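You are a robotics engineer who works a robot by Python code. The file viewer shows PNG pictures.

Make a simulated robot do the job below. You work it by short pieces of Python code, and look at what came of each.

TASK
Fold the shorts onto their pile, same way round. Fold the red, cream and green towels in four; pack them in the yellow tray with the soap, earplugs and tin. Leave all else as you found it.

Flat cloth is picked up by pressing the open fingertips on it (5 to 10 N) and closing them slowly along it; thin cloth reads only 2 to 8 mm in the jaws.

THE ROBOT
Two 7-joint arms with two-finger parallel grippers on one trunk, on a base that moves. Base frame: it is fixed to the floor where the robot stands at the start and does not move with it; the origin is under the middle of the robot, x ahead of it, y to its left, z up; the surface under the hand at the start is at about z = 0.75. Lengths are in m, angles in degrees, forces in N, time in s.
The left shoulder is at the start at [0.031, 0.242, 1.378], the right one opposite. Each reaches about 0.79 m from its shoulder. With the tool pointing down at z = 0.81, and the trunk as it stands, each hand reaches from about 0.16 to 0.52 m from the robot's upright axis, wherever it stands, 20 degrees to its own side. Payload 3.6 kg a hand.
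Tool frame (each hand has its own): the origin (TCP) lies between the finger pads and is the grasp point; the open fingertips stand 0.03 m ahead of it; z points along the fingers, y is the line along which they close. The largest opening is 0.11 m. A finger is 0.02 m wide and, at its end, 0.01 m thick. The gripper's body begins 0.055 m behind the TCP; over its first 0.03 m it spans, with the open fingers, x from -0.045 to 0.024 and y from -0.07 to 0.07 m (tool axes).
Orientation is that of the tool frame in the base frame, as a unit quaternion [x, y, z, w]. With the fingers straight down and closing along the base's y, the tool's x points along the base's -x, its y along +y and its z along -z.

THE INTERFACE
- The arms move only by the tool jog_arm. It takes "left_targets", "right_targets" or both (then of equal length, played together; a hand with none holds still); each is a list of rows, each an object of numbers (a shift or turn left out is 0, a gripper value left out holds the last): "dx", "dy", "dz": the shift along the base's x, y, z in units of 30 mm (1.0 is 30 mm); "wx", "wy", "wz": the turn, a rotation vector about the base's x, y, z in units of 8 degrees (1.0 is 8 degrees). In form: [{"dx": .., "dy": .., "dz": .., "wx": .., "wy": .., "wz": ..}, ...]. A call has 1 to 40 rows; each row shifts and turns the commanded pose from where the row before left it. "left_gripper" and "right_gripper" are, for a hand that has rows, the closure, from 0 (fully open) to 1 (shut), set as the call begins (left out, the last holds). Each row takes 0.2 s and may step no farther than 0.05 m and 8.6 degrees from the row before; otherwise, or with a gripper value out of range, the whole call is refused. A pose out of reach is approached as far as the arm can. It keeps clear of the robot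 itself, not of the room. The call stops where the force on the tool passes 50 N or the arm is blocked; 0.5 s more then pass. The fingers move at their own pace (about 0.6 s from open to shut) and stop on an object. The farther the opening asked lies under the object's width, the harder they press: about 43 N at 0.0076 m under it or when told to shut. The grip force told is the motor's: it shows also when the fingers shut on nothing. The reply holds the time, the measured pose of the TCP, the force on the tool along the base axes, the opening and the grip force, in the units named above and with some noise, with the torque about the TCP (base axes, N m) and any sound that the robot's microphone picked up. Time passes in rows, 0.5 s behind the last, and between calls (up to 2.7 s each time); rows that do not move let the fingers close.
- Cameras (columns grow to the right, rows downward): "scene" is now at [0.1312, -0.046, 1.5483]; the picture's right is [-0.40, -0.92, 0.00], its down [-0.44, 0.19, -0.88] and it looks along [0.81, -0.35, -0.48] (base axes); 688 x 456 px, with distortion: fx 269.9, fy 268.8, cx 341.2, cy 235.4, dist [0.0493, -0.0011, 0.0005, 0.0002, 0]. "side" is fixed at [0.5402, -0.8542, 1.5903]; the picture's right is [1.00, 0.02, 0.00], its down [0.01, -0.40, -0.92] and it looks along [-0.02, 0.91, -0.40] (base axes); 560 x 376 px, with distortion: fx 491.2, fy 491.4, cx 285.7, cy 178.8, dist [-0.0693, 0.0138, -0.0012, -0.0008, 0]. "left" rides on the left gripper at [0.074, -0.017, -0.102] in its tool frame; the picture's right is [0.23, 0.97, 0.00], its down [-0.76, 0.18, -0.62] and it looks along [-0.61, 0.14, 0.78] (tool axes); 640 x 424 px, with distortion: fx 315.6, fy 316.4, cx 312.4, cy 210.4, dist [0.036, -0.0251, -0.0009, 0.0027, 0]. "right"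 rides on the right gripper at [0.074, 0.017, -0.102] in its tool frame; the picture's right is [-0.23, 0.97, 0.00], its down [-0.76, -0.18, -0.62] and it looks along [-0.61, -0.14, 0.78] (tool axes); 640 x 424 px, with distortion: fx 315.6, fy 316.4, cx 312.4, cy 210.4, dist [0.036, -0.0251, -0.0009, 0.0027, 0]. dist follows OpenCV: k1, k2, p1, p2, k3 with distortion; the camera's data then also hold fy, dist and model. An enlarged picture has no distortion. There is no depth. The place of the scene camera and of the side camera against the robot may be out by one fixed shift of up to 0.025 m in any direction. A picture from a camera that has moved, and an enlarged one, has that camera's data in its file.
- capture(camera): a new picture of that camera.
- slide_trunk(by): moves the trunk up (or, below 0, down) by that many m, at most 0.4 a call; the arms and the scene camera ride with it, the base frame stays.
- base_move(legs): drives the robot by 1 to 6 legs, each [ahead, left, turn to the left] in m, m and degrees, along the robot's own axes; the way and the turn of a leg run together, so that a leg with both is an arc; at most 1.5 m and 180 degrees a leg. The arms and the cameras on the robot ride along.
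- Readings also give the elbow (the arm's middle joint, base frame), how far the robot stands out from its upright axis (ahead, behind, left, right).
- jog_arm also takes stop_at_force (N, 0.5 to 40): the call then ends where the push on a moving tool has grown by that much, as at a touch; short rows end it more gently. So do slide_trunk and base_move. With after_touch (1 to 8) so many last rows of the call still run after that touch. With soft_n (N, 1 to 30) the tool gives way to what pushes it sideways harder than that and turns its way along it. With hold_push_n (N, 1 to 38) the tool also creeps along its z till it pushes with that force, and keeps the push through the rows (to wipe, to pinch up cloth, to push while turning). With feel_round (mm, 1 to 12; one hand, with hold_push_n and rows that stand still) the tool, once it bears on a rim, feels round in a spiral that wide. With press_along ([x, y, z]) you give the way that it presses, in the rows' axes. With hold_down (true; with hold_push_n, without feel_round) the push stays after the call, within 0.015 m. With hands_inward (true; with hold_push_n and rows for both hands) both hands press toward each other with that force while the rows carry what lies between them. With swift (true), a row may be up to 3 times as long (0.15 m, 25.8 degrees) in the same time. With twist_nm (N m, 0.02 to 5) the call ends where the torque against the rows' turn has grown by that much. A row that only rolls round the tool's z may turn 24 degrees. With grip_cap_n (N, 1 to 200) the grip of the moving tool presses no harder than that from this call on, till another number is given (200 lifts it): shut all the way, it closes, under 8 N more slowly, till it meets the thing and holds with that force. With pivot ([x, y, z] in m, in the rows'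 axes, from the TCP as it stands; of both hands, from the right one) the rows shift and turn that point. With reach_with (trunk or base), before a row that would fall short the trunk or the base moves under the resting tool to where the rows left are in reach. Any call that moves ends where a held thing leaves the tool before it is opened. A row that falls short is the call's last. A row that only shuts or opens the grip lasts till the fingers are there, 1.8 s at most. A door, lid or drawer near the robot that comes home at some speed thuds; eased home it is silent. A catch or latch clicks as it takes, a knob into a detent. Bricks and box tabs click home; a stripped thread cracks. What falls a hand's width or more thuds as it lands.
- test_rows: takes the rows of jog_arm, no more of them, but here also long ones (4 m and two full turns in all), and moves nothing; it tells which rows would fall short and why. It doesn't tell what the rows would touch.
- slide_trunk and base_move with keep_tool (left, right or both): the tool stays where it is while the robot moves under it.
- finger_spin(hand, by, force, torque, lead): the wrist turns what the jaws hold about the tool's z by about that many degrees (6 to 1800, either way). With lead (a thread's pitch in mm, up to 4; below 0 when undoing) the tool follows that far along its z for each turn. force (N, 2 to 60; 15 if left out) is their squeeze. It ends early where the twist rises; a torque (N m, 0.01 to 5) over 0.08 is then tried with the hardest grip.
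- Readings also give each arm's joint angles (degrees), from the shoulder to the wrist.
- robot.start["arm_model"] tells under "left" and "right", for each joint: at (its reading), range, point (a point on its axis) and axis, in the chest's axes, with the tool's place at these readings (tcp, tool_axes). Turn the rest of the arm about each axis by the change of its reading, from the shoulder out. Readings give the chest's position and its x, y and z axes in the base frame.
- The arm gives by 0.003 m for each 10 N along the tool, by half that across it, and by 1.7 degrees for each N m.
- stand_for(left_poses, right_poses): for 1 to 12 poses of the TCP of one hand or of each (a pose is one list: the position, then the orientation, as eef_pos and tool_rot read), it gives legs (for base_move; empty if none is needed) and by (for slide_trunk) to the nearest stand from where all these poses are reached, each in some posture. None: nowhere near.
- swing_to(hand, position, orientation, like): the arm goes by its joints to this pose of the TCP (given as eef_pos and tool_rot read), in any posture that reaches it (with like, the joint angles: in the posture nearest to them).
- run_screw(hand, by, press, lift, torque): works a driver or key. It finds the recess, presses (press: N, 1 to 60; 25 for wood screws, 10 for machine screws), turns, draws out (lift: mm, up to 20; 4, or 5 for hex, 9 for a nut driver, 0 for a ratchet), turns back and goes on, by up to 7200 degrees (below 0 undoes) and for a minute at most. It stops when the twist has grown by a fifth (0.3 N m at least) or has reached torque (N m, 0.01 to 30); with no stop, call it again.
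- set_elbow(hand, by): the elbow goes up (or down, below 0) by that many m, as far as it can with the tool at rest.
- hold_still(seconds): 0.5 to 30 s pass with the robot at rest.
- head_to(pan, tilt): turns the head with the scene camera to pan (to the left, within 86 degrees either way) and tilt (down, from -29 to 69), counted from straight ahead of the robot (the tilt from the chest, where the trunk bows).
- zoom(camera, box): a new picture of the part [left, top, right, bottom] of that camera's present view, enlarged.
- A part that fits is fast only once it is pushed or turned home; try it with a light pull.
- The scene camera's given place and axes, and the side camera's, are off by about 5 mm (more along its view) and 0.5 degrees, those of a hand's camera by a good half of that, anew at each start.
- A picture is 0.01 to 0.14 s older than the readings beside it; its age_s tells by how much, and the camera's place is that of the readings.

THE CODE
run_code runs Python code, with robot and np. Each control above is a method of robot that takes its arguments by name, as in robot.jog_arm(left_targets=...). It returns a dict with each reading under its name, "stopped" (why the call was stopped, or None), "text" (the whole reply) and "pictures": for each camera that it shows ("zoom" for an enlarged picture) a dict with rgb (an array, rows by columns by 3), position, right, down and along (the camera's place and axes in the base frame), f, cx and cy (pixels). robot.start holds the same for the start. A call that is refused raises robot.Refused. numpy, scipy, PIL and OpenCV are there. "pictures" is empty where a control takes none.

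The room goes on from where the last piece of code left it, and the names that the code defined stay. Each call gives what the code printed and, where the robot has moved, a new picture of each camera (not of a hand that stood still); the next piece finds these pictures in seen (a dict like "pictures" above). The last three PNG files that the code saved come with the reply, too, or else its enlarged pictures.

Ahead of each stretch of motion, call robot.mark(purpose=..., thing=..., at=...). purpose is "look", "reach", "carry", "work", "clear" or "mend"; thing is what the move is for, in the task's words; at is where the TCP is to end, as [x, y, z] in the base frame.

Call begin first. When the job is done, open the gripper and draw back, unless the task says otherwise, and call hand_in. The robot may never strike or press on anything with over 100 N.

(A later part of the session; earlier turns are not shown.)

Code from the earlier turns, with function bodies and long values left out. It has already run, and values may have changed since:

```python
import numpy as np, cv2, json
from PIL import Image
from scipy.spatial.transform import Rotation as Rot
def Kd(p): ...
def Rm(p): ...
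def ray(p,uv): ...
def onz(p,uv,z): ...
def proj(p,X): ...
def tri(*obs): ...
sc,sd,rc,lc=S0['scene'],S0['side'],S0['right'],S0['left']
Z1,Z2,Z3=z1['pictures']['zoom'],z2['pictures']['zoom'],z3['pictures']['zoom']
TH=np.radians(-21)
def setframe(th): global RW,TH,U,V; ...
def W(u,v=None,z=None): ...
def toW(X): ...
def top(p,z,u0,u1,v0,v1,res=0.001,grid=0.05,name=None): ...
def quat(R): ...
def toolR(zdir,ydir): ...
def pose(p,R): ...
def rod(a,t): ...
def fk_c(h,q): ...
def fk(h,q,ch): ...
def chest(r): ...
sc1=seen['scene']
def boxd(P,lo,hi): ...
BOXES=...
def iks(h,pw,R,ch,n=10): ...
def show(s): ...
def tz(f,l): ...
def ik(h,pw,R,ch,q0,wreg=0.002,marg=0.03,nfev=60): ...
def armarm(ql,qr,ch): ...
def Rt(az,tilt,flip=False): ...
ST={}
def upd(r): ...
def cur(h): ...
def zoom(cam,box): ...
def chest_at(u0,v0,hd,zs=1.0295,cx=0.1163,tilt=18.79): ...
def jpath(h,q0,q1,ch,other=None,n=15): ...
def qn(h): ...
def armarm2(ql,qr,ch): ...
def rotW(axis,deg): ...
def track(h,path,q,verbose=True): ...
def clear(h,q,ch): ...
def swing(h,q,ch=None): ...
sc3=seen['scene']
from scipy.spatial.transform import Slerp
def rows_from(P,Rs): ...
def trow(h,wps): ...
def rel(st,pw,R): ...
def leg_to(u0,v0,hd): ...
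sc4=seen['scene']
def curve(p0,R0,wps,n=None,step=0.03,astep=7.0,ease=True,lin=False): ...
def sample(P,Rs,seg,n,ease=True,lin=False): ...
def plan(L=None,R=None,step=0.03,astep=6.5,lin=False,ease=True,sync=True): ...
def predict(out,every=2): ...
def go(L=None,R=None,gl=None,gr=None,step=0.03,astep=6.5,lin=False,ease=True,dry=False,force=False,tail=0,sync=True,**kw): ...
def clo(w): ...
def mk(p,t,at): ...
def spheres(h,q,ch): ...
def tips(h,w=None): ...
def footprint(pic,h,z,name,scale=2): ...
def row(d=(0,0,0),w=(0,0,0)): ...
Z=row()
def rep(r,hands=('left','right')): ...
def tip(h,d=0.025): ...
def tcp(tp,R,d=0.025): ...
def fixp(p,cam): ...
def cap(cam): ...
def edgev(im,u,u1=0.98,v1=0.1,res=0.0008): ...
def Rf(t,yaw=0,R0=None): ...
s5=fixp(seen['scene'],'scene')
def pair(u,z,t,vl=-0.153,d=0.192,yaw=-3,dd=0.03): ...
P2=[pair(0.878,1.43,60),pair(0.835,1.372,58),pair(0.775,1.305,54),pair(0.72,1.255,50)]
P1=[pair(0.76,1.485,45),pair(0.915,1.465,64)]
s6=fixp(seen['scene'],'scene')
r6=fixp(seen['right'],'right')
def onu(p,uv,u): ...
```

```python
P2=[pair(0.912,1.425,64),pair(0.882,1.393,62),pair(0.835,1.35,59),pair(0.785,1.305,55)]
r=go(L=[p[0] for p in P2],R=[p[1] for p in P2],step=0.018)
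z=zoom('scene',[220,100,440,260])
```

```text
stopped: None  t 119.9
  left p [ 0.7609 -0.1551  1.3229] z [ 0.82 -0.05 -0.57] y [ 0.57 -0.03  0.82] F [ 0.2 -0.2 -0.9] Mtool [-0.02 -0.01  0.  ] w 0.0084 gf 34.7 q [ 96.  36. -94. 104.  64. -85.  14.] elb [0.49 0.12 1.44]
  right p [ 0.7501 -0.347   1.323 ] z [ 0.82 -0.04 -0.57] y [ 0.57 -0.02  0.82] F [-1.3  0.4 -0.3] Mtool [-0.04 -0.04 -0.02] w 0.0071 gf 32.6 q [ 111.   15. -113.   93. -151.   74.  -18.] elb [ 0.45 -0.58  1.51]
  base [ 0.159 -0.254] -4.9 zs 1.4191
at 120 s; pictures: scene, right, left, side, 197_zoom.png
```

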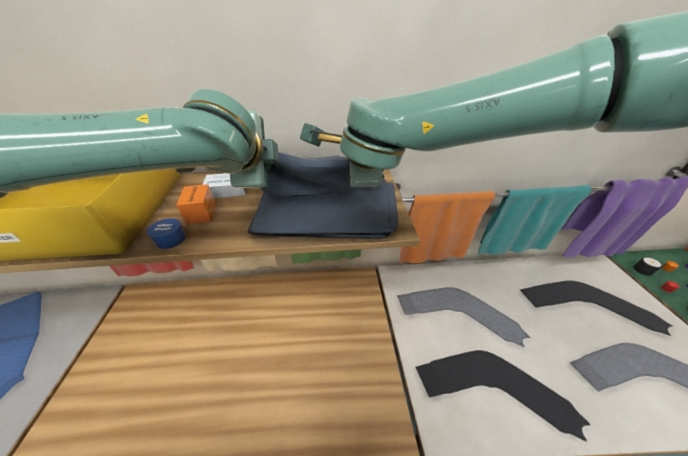

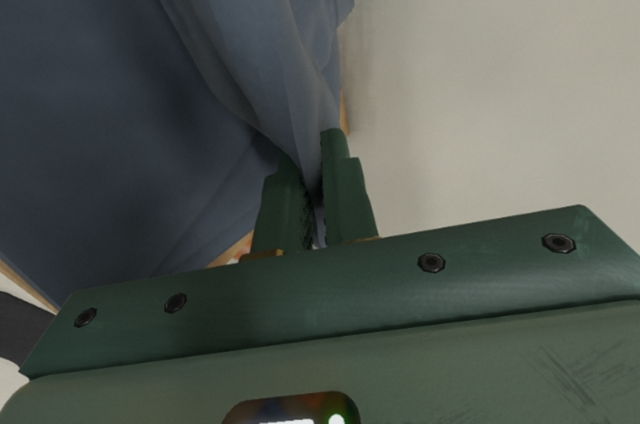

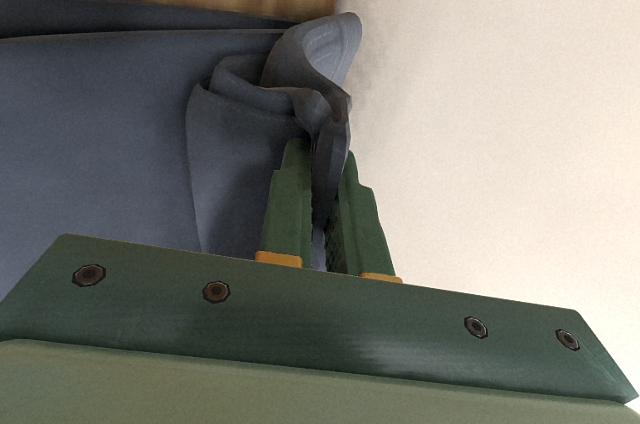

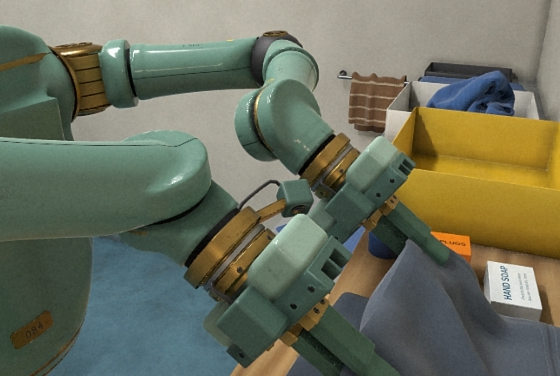

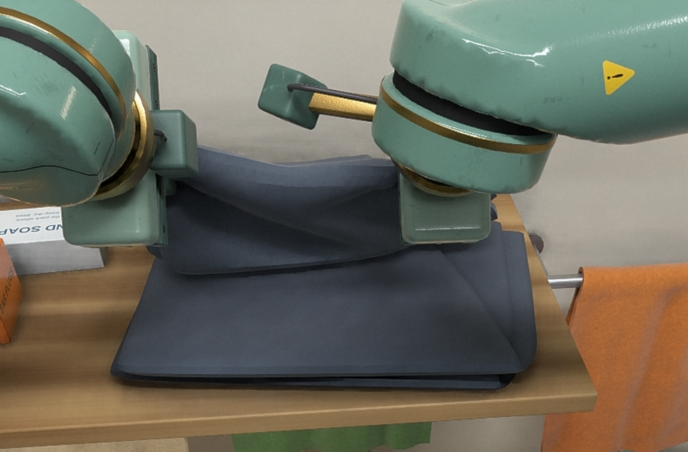

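```python
P3=[pair(0.745,1.275,52),pair(0.716,1.252,49)]
r=go(L=[p[0] for p in P3],R=[p[1] for p in P3],step=0.015)
z=zoom('scene',[220,130,440,290])
```

```text
stopped: None  t 121.8
  left p [ 0.6937 -0.1518  1.272 ] z [ 0.75 -0.04 -0.65] y [ 0.65 -0.03  0.76] F [ 0.9 -0.4 -0.5] Mtool [-0.08  0.02  0.  ] w 0.0084 gf 34.8 q [ 94.  40. -98. 117.  68. -92.  25.] elb [0.48 0.13 1.43]
  right p [ 0.6833 -0.3433  1.272 ] z [ 0.75 -0.04 -0.66] y [ 0.66 -0.04  0.75] F [ 0.2  0.6 -0.6] Mtool [-0.11 -0.03 -0.03] w 0.0071 gf 32.8 q [ 110.   17. -115.  106. -154.   81.  -11.] elb [ 0.45 -0.59  1.5 ]
  base [ 0.159 -0.254] -4.9 zs 1.4184
at 122 s; pictures: scene, right, left, side, 201_zoom.png
```

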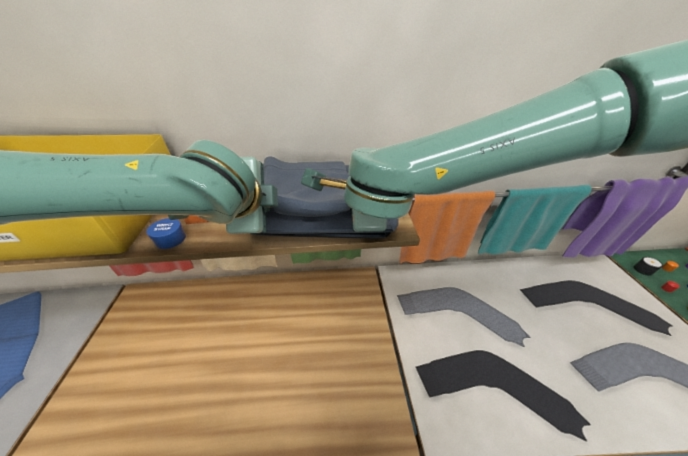

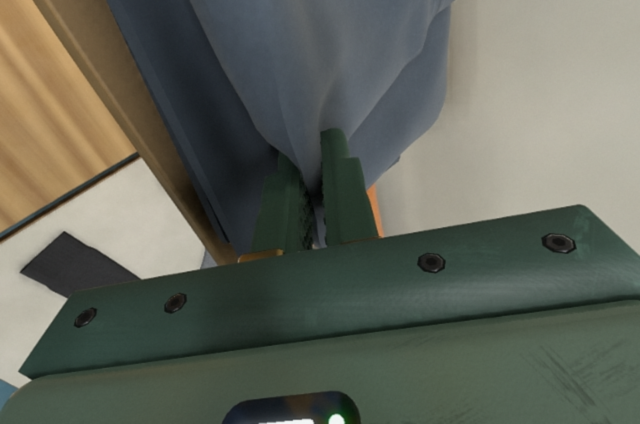

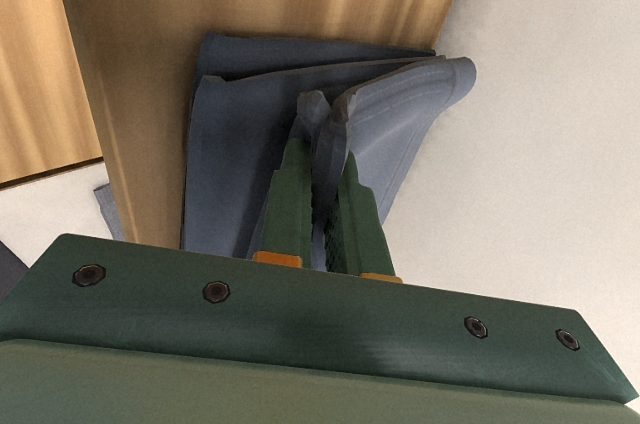

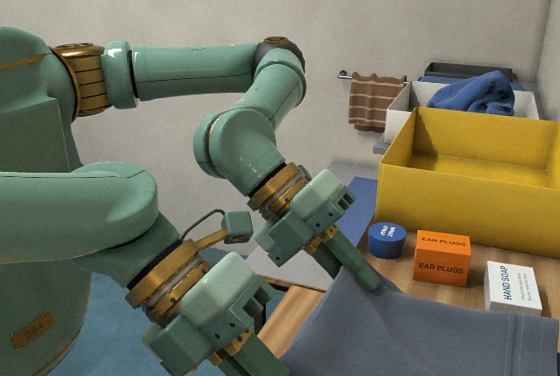

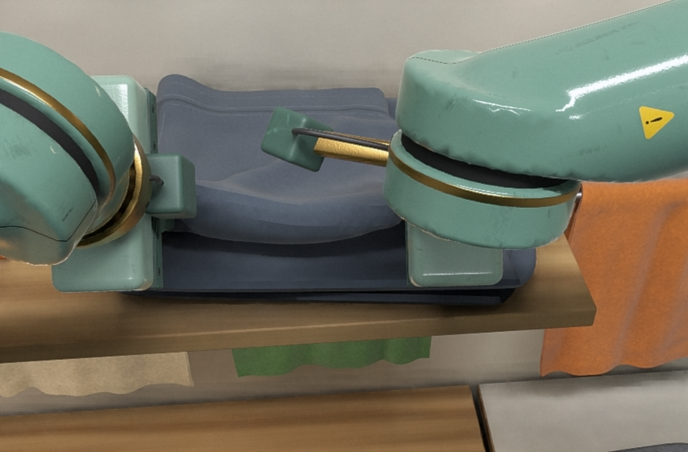

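```python
P4=[pair(0.709,1.247,49,vl=-0.155)]
r=go(L=[p[0] for p in P4],R=[p[1] for p in P4],step=0.01)
mk("clear","shorts",(0.6,-0.35,1.34))
r=rep(robot.jog_arm(left_targets=[Z]*2,right_targets=[Z]*2,left_gripper=clo(0.04),right_gripper=clo(0.04)))
pl,Rl=cur('left');pr,Rr=cur('right')
r=go(L=[(pl+[-0.045,0,0.022],Rl),(pl+[-0.11,0.03,0.06],Rf(35))],R=[(pr+[-0.045,0,0.022],Rr),(pr+[-0.11,-0.03,0.06],Rf(35))],step=0.018)
z=zoom('scene',[220,130,440,290])
```

```text
stopped: None  t 122.7
  left p [ 0.6857 -0.1536  1.2669] z [ 0.75 -0.04 -0.66] y [ 0.65 -0.04  0.76] F [ 1.1 -0.4 -0.2] Mtool [-0.05  0.05  0.01] w 0.0084 gf 34.9 q [ 94.  39. -98. 118.  67. -94.  27.] elb [0.48 0.13 1.43]
  right p [ 0.6766 -0.345   1.2672] z [ 0.75 -0.04 -0.66] y [ 0.66 -0.03  0.75] F [-0.   0.6 -0.4] Mtool [-0.11 -0.01 -0.03] w 0.0071 gf 32.9 q [ 110.   17. -116.  108. -155.   82.  -10.] elb [ 0.45 -0.59  1.5 ]
  base [ 0.159 -0.254] -4.9 zs 1.4184
stopped: None  t 123.6
    left_mean force : [0.48, -0.71, -0.45]
    right_mean force : [-0.38, 0.57, -0.13]
  left p [ 0.6863 -0.1535  1.2668] z [ 0.75 -0.04 -0.66] y [ 0.66 -0.03  0.75] F [ 0.6 -0.4 -0.5] Mtool [0.02 0.05 0.  ] w 0.0403 gf 0.1 q [ 94.  39. -98. 118.  68. -93.  26.] elb [0.48 0.13 1.43]
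  right p [ 0.6765 -0.345   1.2667] z [ 0.75 -0.04 -0.66] y [ 0.66 -0.03  0.75] F [-0.9  0.5  0.2] Mtool [-0.03 -0.03 -0.02] w 0.04 gf 0.1 q [ 110.   17. -116.  108. -155.   82.  -10.] elb [ 0.45 -0.59  1.5 ]
  base [ 0.159 -0.254] -4.9 zs 1.4184
stopped: None  t 126.1
  left p [ 0.5759 -0.1241  1.3262] z [ 0.58  0.   -0.82] y [ 0.82 -0.    0.58] F [ 0.3 -0.4 -0.1] Mtool [0.01 0.06 0.  ] w 0.0403 gf 0.0 q [ 109.   46.  -95.  135.  104. -108.   39.] elb [0.45 0.16 1.49]
  right p [ 0.5659 -0.3751  1.3273] z [ 0.57  0.   -0.82] y [ 0.82 -0.    0.57] F [-0.7  0.3 -0.3] Mtool [-0.1  -0.03 -0.02] w 0.04 gf 0.1 q [ 121.   30. -107.  127. -132.   88.  -21.] elb [ 0.4  -0.65  1.55]
  base [ 0.159 -0.254] -4.9 zs 1.4184
at 126 s; pictures: scene, right, left, side, 208_zoom.png
```

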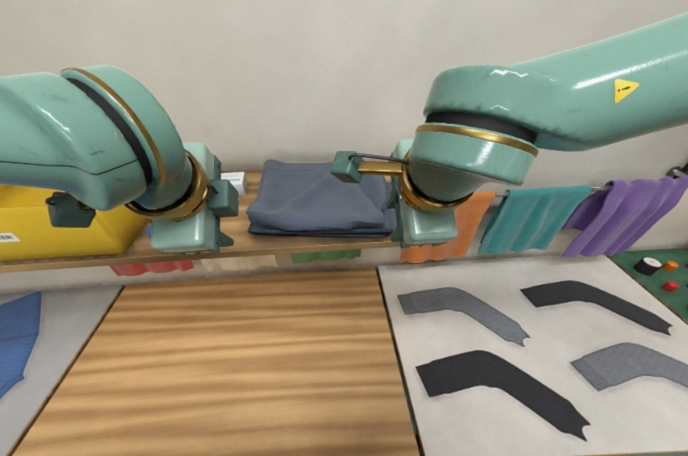

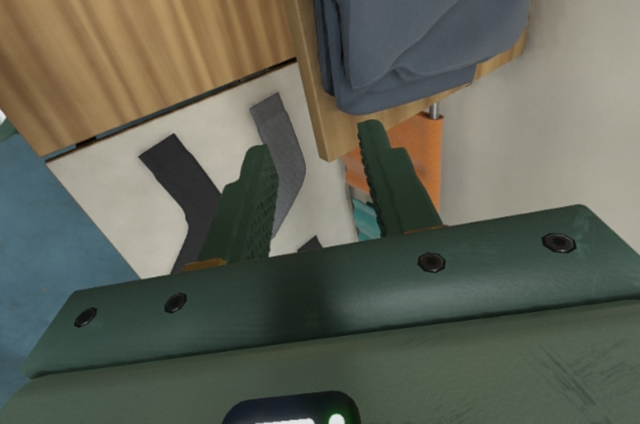

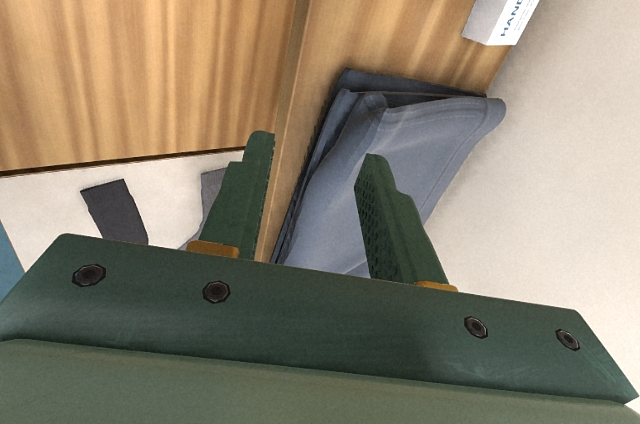

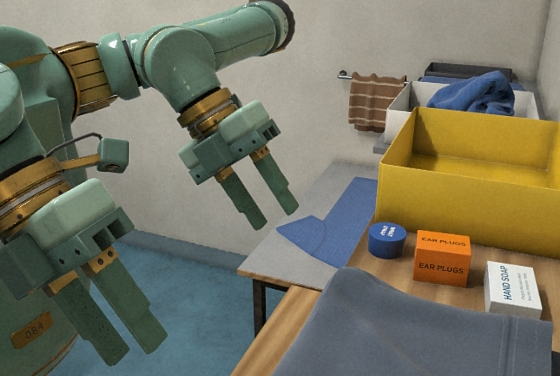

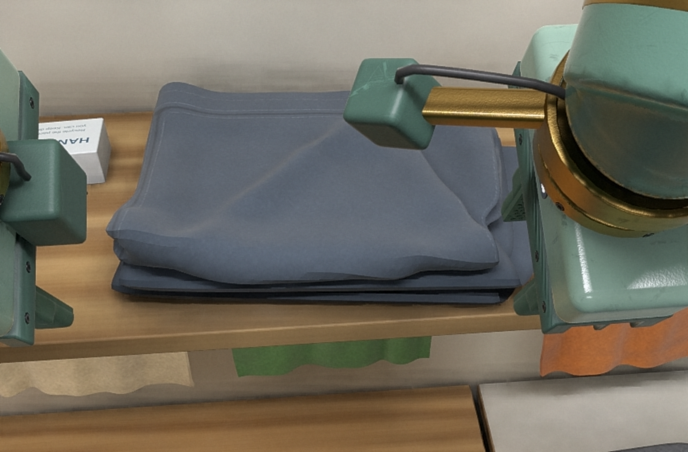

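```python
a=zoom('right',[290,0,550,172]);b=zoom('left',[260,50,520,222])
top(fixp(seen['scene'],'scene'),1.235,0.62,1.0,-0.5,-0.05,res=0.0006,name='c.png');Image.fromarray(a['rgb']).save('a.png');Image.fromarray(b['rgb']).save('b.png')
```

```text
at 126 s; pictures: c.png, a.png, b.png
```

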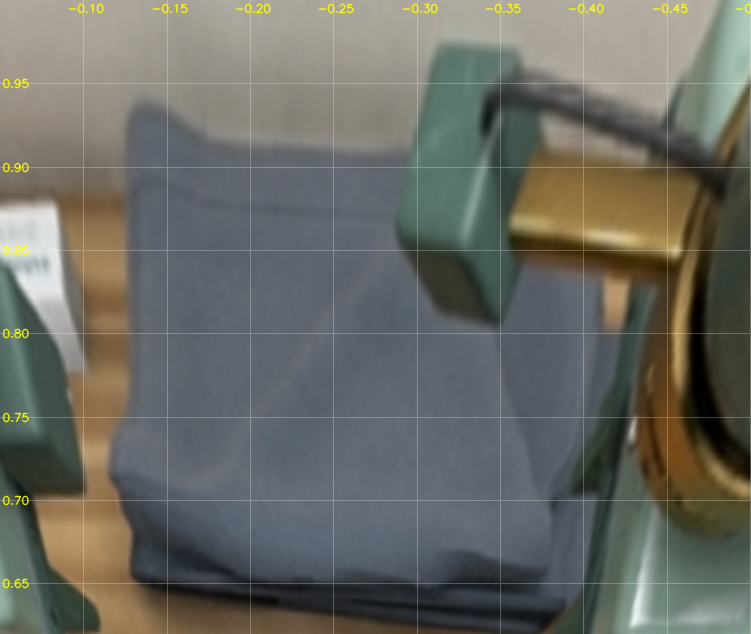

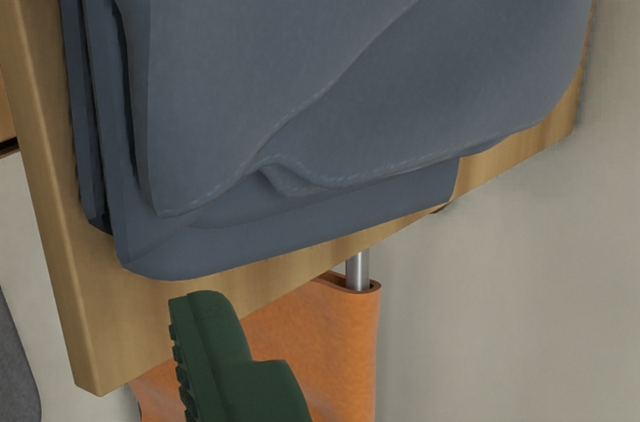

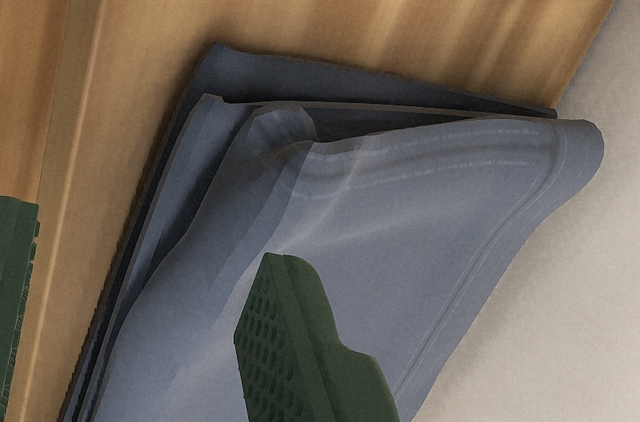

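```python
sc0=fixp(sc,'scene');Z2f=fixp(Z2,'scene')
print('far right rim',toW(tri((Z2f,(585,51)),(s6,(163,135)))[0]))
print('near right rim',toW(tri((Z2f,(546,165)),(s6,(87,206)))[0]))
print('near right foot',toW(tri((Z2f,(562,289)),(s6,(127,252)))[0]))
print('far right foot',toW(tri((Z2f,(592,143)),(s6,(179,175)))[0]))
print('near left rim',toW(onz(Z2f,(52,176),1.298)),'near left foot',toW(onz(Z2f,(104,298),1.192)))
print('far left rim',toW(onz(s5,(57,124),1.298)),'floor far-left',toW(onz(s5,(82,166),1.196)))
BOXES['tray']=((0.66,0.095,1.19),(0.672,0.455,1.30))
BOXES['trayR']=((0.66,0.095,1.19),(0.95,0.105,1.30));BOXES['trayL']=((0.66,0.448,1.19),(0.95,0.458,1.30))
BOXES['shelf']=((0.648,-0.45,1.155),(1,0.9,1.193));BOXES['ltable']=((0.19,0.46,0.66),(1,1.5,0.752));BOXES['rail']=((0.89,-1.5,1.07),(1,0.43,1.095))
def Rrail(h,psi=48,rot=0):
    s=-1 if h=='left' else 1;a=np.radians(psi);z=np.array([np.cos(a),s*np.sin(a),0]);y=np.cross(z,[0,0,1.])
    return rotW([0,1,0],rot)@toolR(z,y)
def interp_track(h,wps,q,ch,verbose=True,n=4,marg=0.02):
    p0,R0=toW(fk(h,q,ch)[0]),fk(h,q,ch)[1]
    for nm,p,R in wps:
        sl=Slerp([0,1],Rot.from_matrix([R0,R]));worst={};pe=0
        for t in np.linspace(0,1,n+1)[1:]:
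            s=ik(h,p0+(np.array(p)-p0)*t,sl(t).as_matrix(),ch,q,marg=marg,nfev=25);q=s['q'];pe=max(pe,s['pe'])
            for k,v in s['cl'].items(): worst[k]=min(worst.get(k,9),v)
        if verbose: print('  %-8s'%nm,q.round(0),'pe %.3f'%pe,'elb',s['elbow'].round(2),{k:v for k,v in worst.items() if v<0.04})
        p0,R0=np.array(p,float),R
    return q
RC=toolR([0,0,-1],[0,-1,0])  # upright, closing along v, camera toward the wall
stT=(0.085,0.17,3);chT=chest_at(*stT);chU=chest_at(0.085,0.17,3,1.419,0.007,1.1);chV=chest_at(0.17,0.17,6,1.419,0.007,1.1)
for h,s in(('left',1),('right',-1)):
    print(h);vc=0.268;vt=0.2
    q=ik(h,(0.5,0.19+s*0.24,0.95),Rf(25,3),chT,qn(h))['q'];print(q.round())
    q=interp_track(h,[('pre',(0.80,vc+s*0.17,0.885),Rrail(h)),('grasp',(0.88,vc+s*0.12,0.885),Rrail(h)),('pull',(0.65,vc+s*0.12,0.95),Rrail(h,48,35)),('hang',(0.5,vt+s*0.12,1.22),Rrail(h,48,45)),
      ('apex',(0.73,vt+s*0.12,0.97),Rrail(h,48,45)),('down',(0.5,vt+s*0.12,0.795),Rrail(h,48,65)),('pinch',(0.615+s*0.0925,vt,0.78),RC),('lift',(0.53,vt+s*0.0925,0.95),Rf(8))],q,chT)
    q=ik(h,(0.53,vt+s*0.0925,1.34),Rf(8),chU,q)['q']
    q=interp_track(h,[('up',(0.65,0.255+s*0.0925,1.44),Rf(25)),('far',(0.87,0.255+s*0.0925,1.32),Rf(48)),('end',(0.81,0.255+s*0.0925,1.265),Rf(38))],q,chV)
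```

```text
far right rim [0.954  0.0997 1.297 ]
near right rim [0.6654 0.101  1.2986]
near right foot [0.6693 0.0996 1.1899]
far right foot [0.9391 0.0978 1.1999]
near left rim [0.6658 0.4504 1.298 ] near left foot [0.6687 0.4535 1.192 ]
far left rim [0.9473 0.4504 1.298 ] floor far-left [0.9329 0.4513 1.196 ]
left
[ 152.   63. -110.  140.  126.  -99.   15.]
  pre      [ 112.   47. -124.   75. -113.  -45.   51.] pe 0.006 elb [0.43 0.64 1.02] {}
  grasp    [ 107.   27. -123.   47. -113.  -51.   65.] pe 0.000 elb [0.49 0.56 1.  ] {}
  pull     [ 150.   62. -143.  119. -160.  -11.  109.] pe 0.005 elb [0.33 0.69 1.11] {}
  hang     [ 166.   60. -119.  115. -160.  -44.  168.] pe 0.051 elb [0.3  0.68 1.17] {'shelf': 0.022, 'tray': 0.036}
  apex     [ 149.   36. -143.   98. -152.  -22.  131.] pe 0.042 elb [0.41 0.6  1.18] {'shelf': -0.039, 'tray': -0.007, 'trayL': 0.005}
  down     [ 113.   68. -123.  138. -121.   20.   59.] pe 0.004 elb [0.33 0.71 1.02] {'table': 0.023}
  pinch    [ 116.   -1. -116.   60.  -95.   85.   28.] pe 0.000 elb [0.52 0.4  1.05] {'table': 0.038}
  lift     [ 142.   32. -102.  122. -100.   96.  144.] pe 0.000 elb [0.44 0.57 1.17] {}
  up       [ 131.   29. -109.   95. -103.   90.  120.] pe 0.000 elb [0.38 0.57 1.6 ] {}
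  far      [ 103.   11. -110.   53. -119.   53.  125.] pe 0.000 elb [0.47 0.48 1.47] {}
  end      [ 103.   18. -113.   70. -120.   60.  130.] pe 0.000 elb [0.46 0.51 1.47] {'tray': 0.024, 'trayL': 0.016}
right
[ 127.   65.  -80.  140. -123.  119.  -55.]
  pre      [ 69.  38. -56.  91. -94.   8. -30.] pe 0.000 elb [ 0.45 -0.23  0.87] {}
  grasp    [ 75.  18. -48.  62. -70.  20. -71.] pe 0.000 elb [ 0.5  -0.13  0.87] {}
  pull     [  77.   42.  -53.  127. -146.   62.   38.] pe 0.000 elb [ 0.46 -0.24  0.91] {'table': 0.033}
  hang     [ 122.   44.  -34.  123. -110.  103.   42.] pe 0.000 elb [ 0.47 -0.26  1.1 ] {'shelf': 0.016}
  apex     [  81.   43.  -45.  106. -118.   66.   14.] pe 0.000 elb [ 0.47 -0.25  0.93] {'shelf': -0.012}
  down     [  52.   64.  -57.  140. -130.   47.   45.] pe 0.011 elb [ 0.35 -0.33  0.9 ] {'table': 0.017}
  pinch    [ 103.   13.  -94.  109. -130.  105.   67.] pe 0.007 elb [ 0.54 -0.09  0.99] {'table': 0.036}
  lift     [ 133.   30.  -92.  122. -109.  107.  -29.] pe 0.000 elb [ 0.5  -0.18  1.14] {}
  up       [ 127.   18. -101.   92. -113.  103.  -45.] pe 0.000 elb [ 0.48 -0.11  1.59] {}
  far      [ 102.    7. -108.   56. -134.   68.  -41.] pe 0.000 elb [ 0.53 -0.05  1.47] {'trayR': 0.026}
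  end      [ 102.   12. -109.   70. -132.   74.  -37.] pe 0.000 elb [ 0.53 -0.07  1.47] {'tray': 0.024, 'trayR': 0.012}
at 126 s; pictures: none, as the robot has not moved
```

```python
def towel_seq(h,vc,vt,ch,q,far,verbose=True,pitch=10):
    s=1 if h=='left' else -1
    RP=RC
    return interp_track(h,[('grasp',(0.88,vc+s*0.12,0.885),Rrail(h,50,pitch)),('pull',(0.65,vc+s*0.12,0.95),Rrail(h,58,25)),('pull2',(0.49,vt+s*0.125,1.03),Rrail(h,68,25)),('hang',(0.48,vt+s*0.125,1.21),Rrail(h,68,15)),
      ('apex',(0.68,vt+s*0.125,0.97),Rrail(h,58,20)),('down',(0.49,vt+s*0.12,0.795),Rrail(h,50,75)),('rise',(0.53,vt+s*0.14,0.86),Rrail(h,30,85)),('pinch',(0.59+(1 if h==far else -1)*0.0925,vt,0.78),RP),
      ('lift',(0.53,vt+s*0.0925,0.95),rotW([0,1,0],-8)@rotW([0,0,1],90 if far=='left' else -90)@RP)],q,ch,verbose)
for h,s in(('left',1),('right',-1)):
    sols=iks(h,(0.80,0.268+s*0.17,0.885),Rrail(h,50,10),chT,14)
    seenq=[]
    for so in sols:
        if any(np.abs(so['q']-x).max()<35 for x in seenq): continue
        seenq.append(so['q']);show(so)
```

```text
q [ 61.  34. -23.  74. -87.  57. -70.] pe 0.000 re 0.0 elb [0.4  0.6  0.85] {'ltable': 0.03}
  q [ 79.  49. -63.  74. -39.  38. -85.] pe 0.000 re 0.0 elb [0.4  0.65 0.92] {}
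  q [ 61.  34. -23.  74. 124. -57. 141.] pe 0.000 re 0.0 elb [0.4  0.6  0.85] {'ltable': 0.03}
  q [ 102.   51. -102.   74.    9.   36. -115.] pe 0.000 re 0.0 elb [0.41 0.65 0.99] {}
  q [ 108.   50. -113.   74. -140.  -38.   76.] pe 0.000 re 0.0 elb [0.42 0.65 1.01] {}
  q [  71.   38.  -54.   91. -100.   19.  -20.] pe 0.000 re 0.0 elb [ 0.46 -0.23  0.88] {}
  q [ 89.  44. -82.  91. 140.  -1. 124.] pe 0.000 re 0.0 elb [ 0.47 -0.25  0.94] {}
  q [  90.   44.  -85.   91.   52.    1. -148.] pe 0.000 re 0.0 elb [ 0.48 -0.25  0.95] {}
  q [ 89.  44. -83.  91. -26.   1. -70.] pe 0.000 re 0.0 elb [ 0.47 -0.25  0.94] {}
at 126 s; pictures: none, as the robot has not moved
```

```python
def Rrail(h,psi=50,pitch=25,rot=0):
    s=-1 if h=='left' else 1;a=np.radians(psi);p=np.radians(pitch)
    z=np.array([np.cos(a)*np.cos(p),s*np.sin(a)*np.cos(p),-np.sin(p)]);y=np.cross(z,[0,0,1.])
    return rotW([0,1,0],rot)@toolR(z,y)
def towel_seq(h,vc,vt,ch,q,far,verbose=True):
    s=1 if h=='left' else -1
    return interp_track(h,[('grasp',(0.88,vc+s*0.115,0.895),Rrail(h,50,25)),('pull',(0.65,vc+s*0.115,0.94),Rrail(h,55,28,10)),('pull2',(0.49,vt+s*0.12,1.03),Rrail(h,62,25,10)),('hang',(0.48,vt+s*0.12,1.21),Rrail(h,65,15,10)),
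      ('mid',(0.58,vt+s*0.12,1.07),Rrail(h,60,15,10)),('apex',(0.68,vt+s*0.12,0.96),Rrail(h,55,22,10)),('down',(0.49,vt+s*0.115,0.80),Rrail(h,45,35,40)),('pinch',(0.59+(1 if h==far else -1)*0.0925,vt,0.78),RC),
      ('lift',(0.53,vt+s*0.0925,0.95),rotW([0,1,0],-8)@rotW([0,0,1],90 if far=='left' else -90)@RC)],q,ch,verbose,marg=0.0)
for h,s,seeds in(('left',1,[[85,49,-70,74,-50,45,-85],[100,50,-100,74,160,-45,110]]),('right',-1,[[80,40,-65,91,-120,35,-20],[80,40,-65,91,75,-35,-150],[80,40,-65,91,75,-35,160]])):
    for q in seeds:
        so=ik(h,(0.80,0.268+s*0.17,0.91),Rrail(h),chT,np.array(q,float));print(h);show(so)
        towel_seq(h,0.268,0.2,chT,so['q'],'left')
```

```text
left
  q [ 99.  51. -81.  77. -63.  43. -62.] pe 0.000 re 0.0 elb [0.41 0.65 0.99] {}
  grasp    [102.  29. -85.  48. -55.  47. -74.] pe 0.000 elb [0.48 0.56 0.99] {'rail': 0.035}
  pull     [ 121.   66. -101.  113.  -72.   41.  -29.] pe 0.000 elb [0.34 0.7  1.05] {}
  pull2    [ 147.   74. -105.  140.  -69.   43.  -10.] pe 0.008 elb [0.28 0.72 1.09] {}
  hang     [146.  68. -76. 125. -60.  56.  -5.] pe 0.000 elb [0.3  0.7  1.12] {}
  mid      [129.  68. -89. 128. -73.  35.  -9.] pe 0.000 elb [0.33 0.7  1.07] {}
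  apex     [118.  56. -98. 111. -78.  31. -16.] pe 0.000 elb [0.39 0.67 1.05] {'shelf': 0.002, 'tray': 0.036}
  down     [ 117.   60. -115.  136. -105.   46.   27.] pe 0.000 elb [0.37 0.68 1.04] {}
  pinch    [ 117.    2. -115.   70.  -96.   83.   35.] pe 0.000 elb [0.52 0.42 1.06] {}
  lift     [ 141.   32. -102.  122. -101.   96.  144.] pe 0.000 elb [0.44 0.57 1.17] {}
left
  q [102.  51. -85.  77. 142. -41. 138.] pe 0.000 re 0.0 elb [0.41 0.65 1.  ] {}
  grasp    [ 98.  29. -75.  48. 140. -50. 135.] pe 0.000 elb [0.48 0.56 0.98] {'rail': 0.035}
  pull     [ 142.   62. -127.  113.  143.  -31.  157.] pe 0.000 elb [0.34 0.69 1.1 ] {}
  pull2    [ 166.   72. -131.  140.  147.  -32.  168.] pe 0.009 elb [0.27 0.71 1.11] {}
  hang     [ 166.   71. -107.  129.  160.  -34.  168.] pe 0.024 elb [0.27 0.71 1.12] {}
  mid      [ 160.   64. -125.  128.  146.  -23.  166.] pe 0.014 elb [0.3  0.69 1.14] {}
  apex     [ 139.   51. -125.  111.  145.  -17.  154.] pe 0.000 elb [0.39 0.66 1.12] {'shelf': 0.002, 'tray': 0.036}
  down     [ 135.   50. -143.  127.  147.  -23.  168.] pe 0.016 elb [0.4  0.66 1.1 ] {'table': 0.033}
  pinch    [ 127.   16. -143.   97.  160.   -2.  168.] pe 0.045 elb [0.5 0.5 1.1] {'table': -0.006}
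  lift     [ 76.  24. -49. 135. 160. 160.  95.] pe 0.081 elb [0.46 0.54 0.88] {'table': 0.0}
right
  q [  86.   40.  -62.   92. -118.   44.  -13.] pe 0.000 re 0.0 elb [ 0.48 -0.23  0.94] {}
  grasp    [  91.   20.  -63.   61. -107.   42.  -32.] pe 0.000 elb [ 0.53 -0.13  0.94] {'rail': 0.033}
  pull     [  90.   43.  -64.  121. -130.   63.   12.] pe 0.000 elb [ 0.48 -0.24  0.96] {}
  pull2    [108.  67. -58. 140. -90.  62.   6.] pe 0.023 elb [ 0.39 -0.33  1.04] {}
  hang     [130.  62. -51. 130. -83.  65.  16.] pe 0.014 elb [ 0.4  -0.32  1.1 ] {}
  mid      [ 109.   66.  -65.  134. -100.   46.   14.] pe 0.000 elb [ 0.4  -0.33  1.04] {}
  apex     [ 100.   58.  -75.  118. -106.   42.    4.] pe 0.000 elb [ 0.43 -0.3   1.  ] {'shelf': 0.002}
  down     [  86.   59.  -82.  140. -124.   65.   33.] pe 0.003 elb [ 0.42 -0.31  0.96] {}
  pinch    [ 101.   12.  -92.  114. -134.  109.   70.] pe 0.000 elb [ 0.54 -0.09  0.98] {}
  lift     [ 132.   30.  -90.  122. -110.  109.  -30.] pe 0.000 elb [ 0.5  -0.18  1.13] {}
right
  q [ 105.   43.  -91.   92.   89.  -25. -168.] pe 0.000 re 0.0 elb [ 0.49 -0.24  1.01] {}
  grasp    [ 109.   25. -101.   69.   90.  -17. -168.] pe 0.009 elb [ 0.53 -0.15  1.02] {}
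  pull     [ 106.   46.  -83.  121.   82.  -49. -131.] pe 0.001 elb [ 0.48 -0.26  1.02] {}
  pull2    [ 103.   65.  -53.  140.  123.  -65. -139.] pe 0.023 elb [ 0.4  -0.33  1.03] {}
  hang     [ 127.   60.  -48.  130.  132.  -67. -127.] pe 0.014 elb [ 0.4  -0.32  1.1 ] {}
  mid      [ 101.   65.  -56.  134.  104.  -50. -141.] pe 0.000 elb [ 0.4  -0.33  1.02] {}
  apex     [  87.   54.  -58.  118.   95.  -53. -153.] pe 0.000 elb [ 0.44 -0.29  0.96] {'shelf': 0.002}
  down     [  72.   57.  -67.  140.   94.  -75. -111.] pe 0.003 elb [ 0.41 -0.3   0.92] {}
  pinch    [ 101.   12.  -93.  114.  116. -108.  -41.] pe 0.000 elb [ 0.54 -0.09  0.98] {}
  lift     [ 119.   29.  -77.  122.  144. -126. -128.] pe 0.000 elb [ 0.52 -0.18  1.08] {}
right
  q [ 129.   37. -127.   92.  136.   -1.  151.] pe 0.000 re 0.0 elb [ 0.49 -0.22  1.1 ] {}
  grasp    [ 112.   22. -108.   61.  140.  -18.  147.] pe 0.000 elb [ 0.54 -0.14  1.03] {'rail': 0.033}
  pull     [ 155.   29. -143.  121.  160.    7.  147.] pe 0.000 elb [ 0.45 -0.19  1.21] {}
  pull2    [ 166.   68. -132.  140.  147.  -27.  168.] pe 0.023 elb [ 0.34 -0.34  1.13] {}
  hang     [ 166.   70. -108.  131.  160.  -29.  168.] pe 0.027 elb [ 0.33 -0.34  1.13] {}
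  mid      [ 166.   62. -133.  132.  142.  -14.  168.] pe 0.019 elb [ 0.35 -0.32  1.15] {'shelf': 0.035}
  apex     [ 151.   47. -139.  118.  145.   -4.  155.] pe 0.003 elb [ 0.42 -0.27  1.16] {'shelf': 0.002}
  down     [ 133.   47. -143.  129.  149.  -15.  168.] pe 0.021 elb [ 0.46 -0.27  1.1 ] {'table': 0.028}
  pinch    [ 127.   10. -143.  139.  160.   54.  168.] pe 0.039 elb [ 0.54 -0.09  1.1 ] {'table': -0.01}
  lift     [ 166.   17. -134.  117.  155.  -63.  168.] pe 0.024 elb [ 0.42 -0.12  1.27] {}
at 126 s; pictures: none, as the robot has not moved
```

```python
mk("reach","red towel",(0.88,0.38,0.89))
x,y,hd=ST['robot x, y, heading'];stn=(*toW([x,y,0])[:2],hd-np.degrees(TH))
stR=(0.08,0.17,0)
Lp=rel(stR,(0.52,0.17+0.22,1.345),Rf(15));Rp=rel(stR,(0.52,0.17-0.22,1.345),Rf(15))
r=go(L=[Lp],R=[Rp],gl=clo(0.06),gr=clo(0.06))
r=rep(robot.base_move(legs=[leg_to(*stR)]))
s7=cap('scene');l7=cap('left');r7=cap('right')
```

```text
stopped: None  t 127.7
  left p [ 0.616  -0.0717  1.3454] z [ 0.26 -0.02 -0.97] y [ 0.96 -0.08  0.26] F [ 0.1 -0.4  0.3] Mtool [0.03 0.04 0.  ] w 0.0605 gf 0.1 q [ 109.   51.  -91.  113.  128. -110.    8.] elb [0.43 0.19 1.49]
  right p [ 0.579  -0.511   1.3447] z [ 0.26 -0.02 -0.97] y [ 0.96 -0.08  0.26] F [-0.2 -0.1 -0.2] Mtool [-0.04  0.01 -0.02] w 0.0601 gf 0.1 q [ 125.   48. -111.  113. -109.   94.  -56.] elb [ 0.34 -0.73  1.54]
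  base [ 0.159 -0.254] -4.9 zs 1.4184
stopped: None  t 131.3
  left p [0.5152 0.3896 1.3454] z [ 0.26  0.01 -0.97] y [0.97 0.01 0.26] F [-0.1 -0.5  0.4] Mtool [-0.01  0.06  0.01] w 0.0605 gf 0.1 q [ 109.   51.  -91.  113.  128. -110.    8.] elb [0.31 0.63 1.49]
  right p [ 0.5213 -0.0503  1.3442] z [ 0.26  0.   -0.97] y [0.97 0.01 0.26] F [-0.5  0.2 -0.1] Mtool [-0.07 -0.02 -0.03] w 0.0601 gf 0.1 q [ 125.   48. -111.  113. -110.   94.  -56.] elb [ 0.31 -0.29  1.54]
  base [0.081 0.161] 0.9 zs 1.4183
at 131 s; pictures: scene, right, left, side
```

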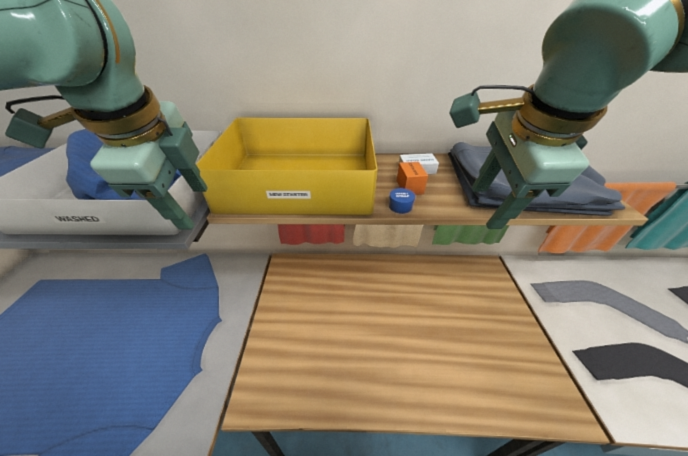

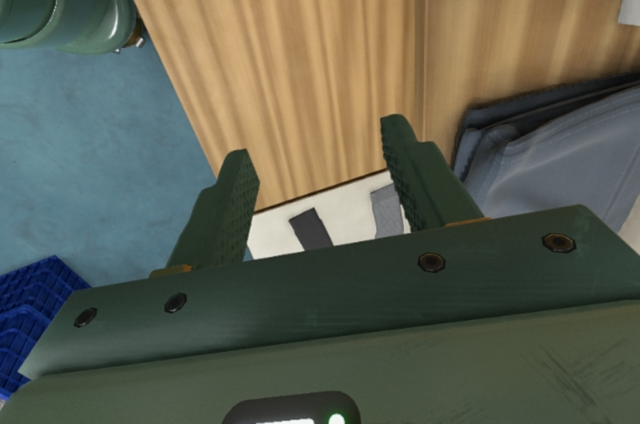

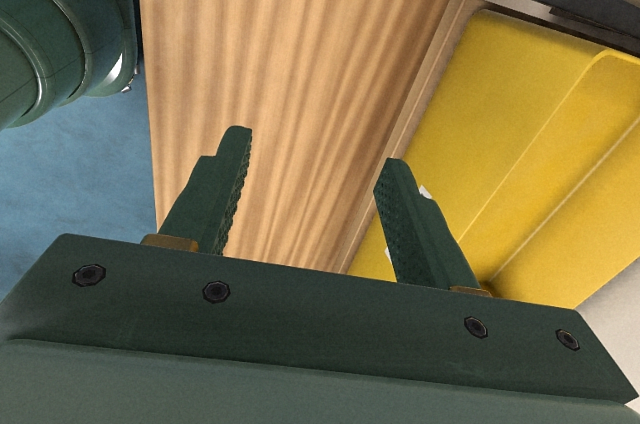

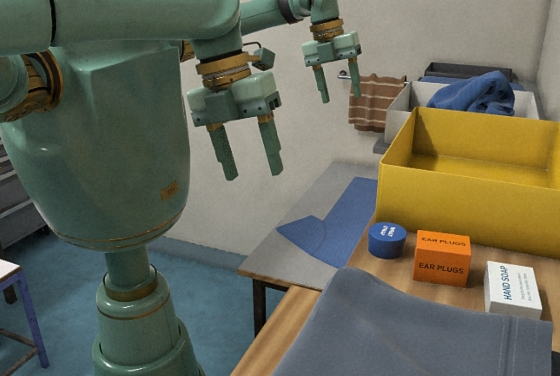

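```python
sc1f=fixp(sc1,'scene')
print('grey shelf corner',toW(tri((s7,(188,241)),(sc1f,(95,116)))[0]),toW(tri((s7,(188,241)),(sd,(374,147)))[0]))
print('bin rim corner',toW(tri((s7,(143,200)),(sd,(387,108)))[0]))
zz=zoom('scene',[100,110,400,260])
for nm,uv in[('near left rim',(196,165)),('near right rim',(377,169)),('far left rim',(237,117)),('far right rim',(367,117))]: print(nm,toW(onz(s7,uv,1.298)))
print('table',[toW(onz(s7,uv,0.749))[:2].round(3) for uv in[(222,428),(610,442),(271,255),(499,256)]])
```

```text
grey shelf corner [0.5987 0.4848 1.1717] [0.588  0.4751 1.1898]
bin rim corner [0.603  0.5272 1.2739]
near left rim [0.6851 0.4573 1.298 ]
near right rim [0.6772 0.1017 1.298 ]
far left rim [0.9576 0.4577 1.298 ]
far right rim [0.968  0.1054 1.298 ]
table [array([0.38 , 0.459]), array([ 0.379, -0.458]), array([0.965, 0.465]), array([ 0.974, -0.463])]
at 131 s; pictures: 219_zoom.png
```

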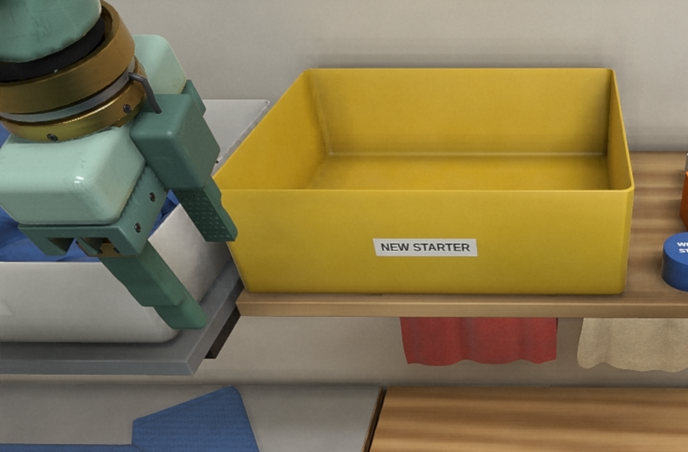

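```python
BOXES['gshelf']=((0.58,0.47,1.14),(1,1.4,1.30));BOXES['bracketL']=((0.93,0.41,0.98),(1,0.52,1.17));BOXES['bracketR']=((0.93,-0.47,0.98),(1,-0.40,1.17))
r=rep(robot.slide_trunk(by=-0.389))
rep(robot.head_to(pan=0,tilt=24),hands=())
chT=chest(ST)
for pw in[(0.78,0.43,0.92),(0.72,0.42,0.92),(0.66,0.40,0.92)]:
    so=ik('left',pw,Rrail('left',50,28),chT,np.array([99,51,-81,77,-63,43,-62.]));show(so);print(jpath('left',qn('left'),so['q'],chT,qn('right'),n=25))
s8=cap('scene');z8=fixp(zoom('scene',[190,120,420,275]),'scene')
```

```text
stopped: None  t 136.8
  left p [0.5148 0.3902 0.9572] z [ 0.26  0.   -0.96] y [0.96 0.01 0.26] F [ 0.2 -0.6  0.1] Mtool [ 0.03  0.08 -0.01] w 0.0605 gf 0.0 q [ 130.   59.  -86.  136.  137. -115.   25.] elb [0.38 0.66 1.09]
  right p [ 0.5207 -0.0499  0.9567] z [ 0.26  0.01 -0.97] y [0.97 0.01 0.26] F [ 0.   0.2 -0.4] Mtool [ 0.01 -0.02 -0.02] w 0.0601 gf 0.1 q [ 131.   58.  -87.  136. -119.  114.  -50.] elb [ 0.4  -0.33  1.1 ]
  base [0.081 0.161] 0.9 zs 1.0297
stopped: None  t 138.0
  base [0.081 0.161] 0.9 zs 1.0295
  q [103.  57. -84.  84. -67.  44. -55.] pe 0.000 re 0.0 elb [0.4  0.65 1.01] {}
({'shelf': -0.021, 'tray': 0.019, 'trayL': 0.033, 'gshelf': -0.018}, np.float64(0.192), np.float64(0.92))
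  q [103.  67. -85. 101. -74.  37. -42.] pe 0.000 re 0.0 elb [0.36 0.68 1.01] {}
({'shelf': -0.013, 'tray': 0.022, 'trayL': 0.04, 'gshelf': -0.003}, np.float64(0.186), np.float64(0.92))
  q [101.  74. -84. 117. -86.  33. -26.] pe 0.000 re 0.0 elb [0.32 0.7  1.01] {}
({'shelf': -0.0, 'tray': 0.035, 'trayL': 0.052, 'gshelf': 0.004}, np.float64(0.188), np.float64(0.92))
at 138 s; pictures: scene, right, left, side, 223_zoom.png
```

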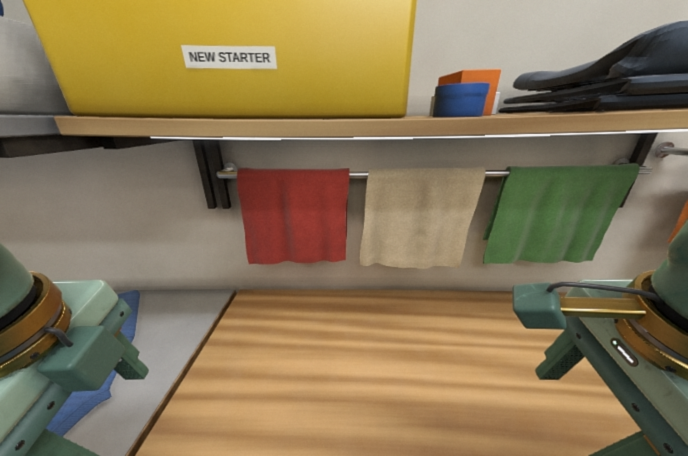

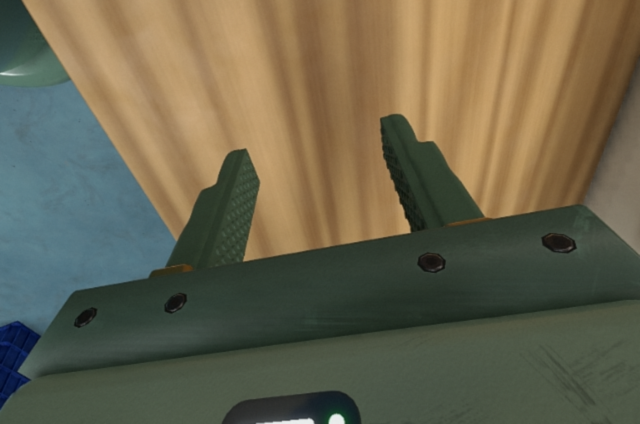

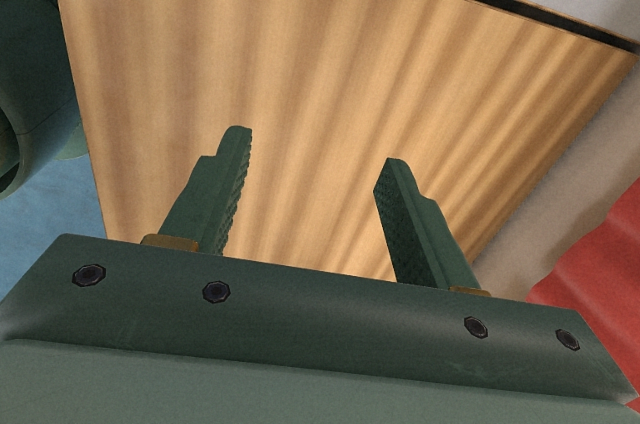

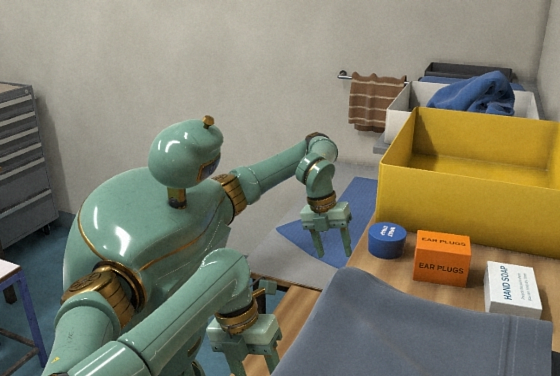

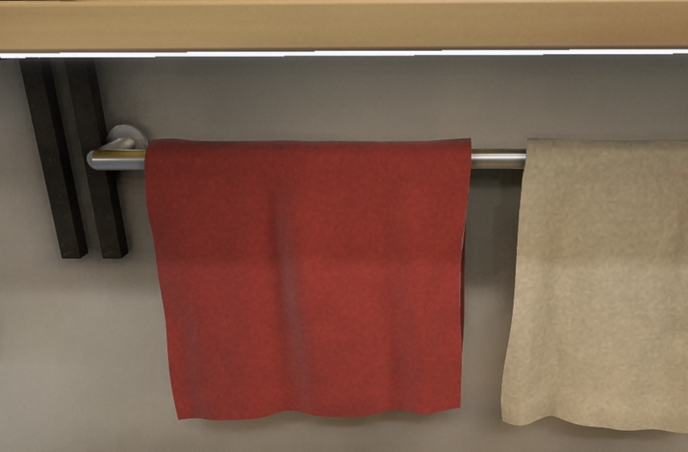

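```python
res=[]
for pw0,R0 in[((0.58,0.40,0.87),Rf(30,-20)),((0.64,0.41,0.88),Rrail('left',30,50)),((0.68,0.41,0.89),Rrail('left',35,40)),((0.60,0.40,0.88),Rf(45,-10))]:
    q1=interp_track('left',[('via',pw0,R0)],qn('left'),chT,marg=-1,n=6)
    for pw in[(0.78,0.43,0.92),(0.74,0.42,0.91)]:
        so=ik('left',pw,Rrail('left',50,28),chT,np.array([99,51,-81,77,-63,43,-62.]));print('     ',pw,jpath('left',q1,so['q'],chT,qn('right'),n=25))
for pw,R in[((0.55,0.36,0.85),Rrail('left',50,40)),((0.58,0.3,0.86),Rrail('left',50,35)),((0.6,0.34,0.84),Rrail('left',50,28))]:
    so=ik('left',pw,R,chT,np.array([99,61,-81,120,-93,43,-22.]));show(so);print(jpath('left',qn('left'),so['q'],chT,qn('right'),n=25))
sc3f,sc4f=fixp(sc3,'scene'),fixp(sc4,'scene')
print('red BL',toW(tri((z8,(178,419)),(sc3f,(210,215)),(fixp(sc1,'scene'),(228,146)))[0]),onu(z8,(178,419),0.895))
print('red BR',toW(tri((z8,(461,407)),(sc3f,(301,211)),(sc4f,(295,257)))[0]),onu(z8,(461,407),0.895))
print('red TL',toW(tri((z8,(147,142)),(sc3f,(193,125)))[0]))
```

```text
via      [104.  68. -82. 136.  94. -87. -15.] pe 0.000 elb [0.35 0.69 1.02] {}
      (0.78, 0.43, 0.92) ({'shelf': 0.041, 'trayL': 0.086, 'gshelf': 0.026}, np.float64(0.119), np.float64(0.87))
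      (0.74, 0.42, 0.91) ({'shelf': 0.051, 'tray': 0.097, 'trayL': 0.093, 'gshelf': 0.036}, np.float64(0.119), np.float64(0.87))
  via      [  94.   69.  -72.  125.   89.  -71. -132.] pe 0.000 elb [0.34 0.69 1.  ] {}
      (0.78, 0.43, 0.92) ({'shelf': 0.023, 'tray': 0.071, 'trayL': 0.067, 'gshelf': 0.008}, np.float64(0.106), np.float64(0.88))
      (0.74, 0.42, 0.91) ({'shelf': 0.029, 'tray': 0.072, 'trayL': 0.071, 'gshelf': 0.014}, np.float64(0.109), np.float64(0.88))
  via      [ 102.   69.  -84.  118.   86.  -49. -148.] pe 0.000 elb [0.35 0.69 1.01] {}
      (0.78, 0.43, 0.92) ({'shelf': 0.027, 'tray': 0.075, 'trayL': 0.071, 'gshelf': 0.012}, np.float64(0.096), np.float64(0.89))
      (0.74, 0.42, 0.91) ({'shelf': 0.035, 'tray': 0.077, 'trayL': 0.076, 'gshelf': 0.02}, np.float64(0.096), np.float64(0.89))
  via      [ 137.   65. -124.  140.   66.  -70.    8.] pe 0.004 elb [0.35 0.68 1.08] {}
      (0.78, 0.43, 0.92) ({'shelf': 0.045, 'tray': 0.097, 'trayL': 0.082, 'gshelf': 0.03}, np.float64(0.124), np.float64(0.88))
      (0.74, 0.42, 0.91) ({'shelf': 0.059, 'tray': 0.099, 'trayL': 0.095, 'gshelf': 0.044}, np.float64(0.12), np.float64(0.88))
  q [  98.   79.  -91.  140. -125.   41.    8.] pe 0.001 re 0.2 elb [0.29 0.71 1.01] {}
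({'shelf': 0.043, 'tray': 0.077, 'trayL': 0.098, 'gshelf': 0.059}, np.float64(0.181), np.float64(0.85))
  q [  84.   65.  -75.  137. -139.   48.   17.] pe 0.000 re 0.0 elb [0.35 0.68 0.96] {}
({'shelf': 0.037, 'tray': 0.069, 'gshelf': 0.074}, np.float64(0.208), np.float64(0.86))
  q [  75.   72.  -73.  131. -131.   28.   11.] pe 0.000 re 0.0 elb [0.31 0.69 0.96] {}
({'table': 0.08, 'ltable': 0.085, 'shelf': 0.035, 'tray': 0.071, 'trayL': 0.091, 'gshelf': 0.063}, np.float64(0.196), np.float64(0.84))
red BL [0.8941 0.3978 0.8763] [0.895  0.3901 0.8769]
red BR [0.9081 0.1651 0.8804] [0.895  0.1644 0.8897]
red TL [0.9121 0.3886 1.0899]
at 138 s; pictures: none, as the robot has not moved
```

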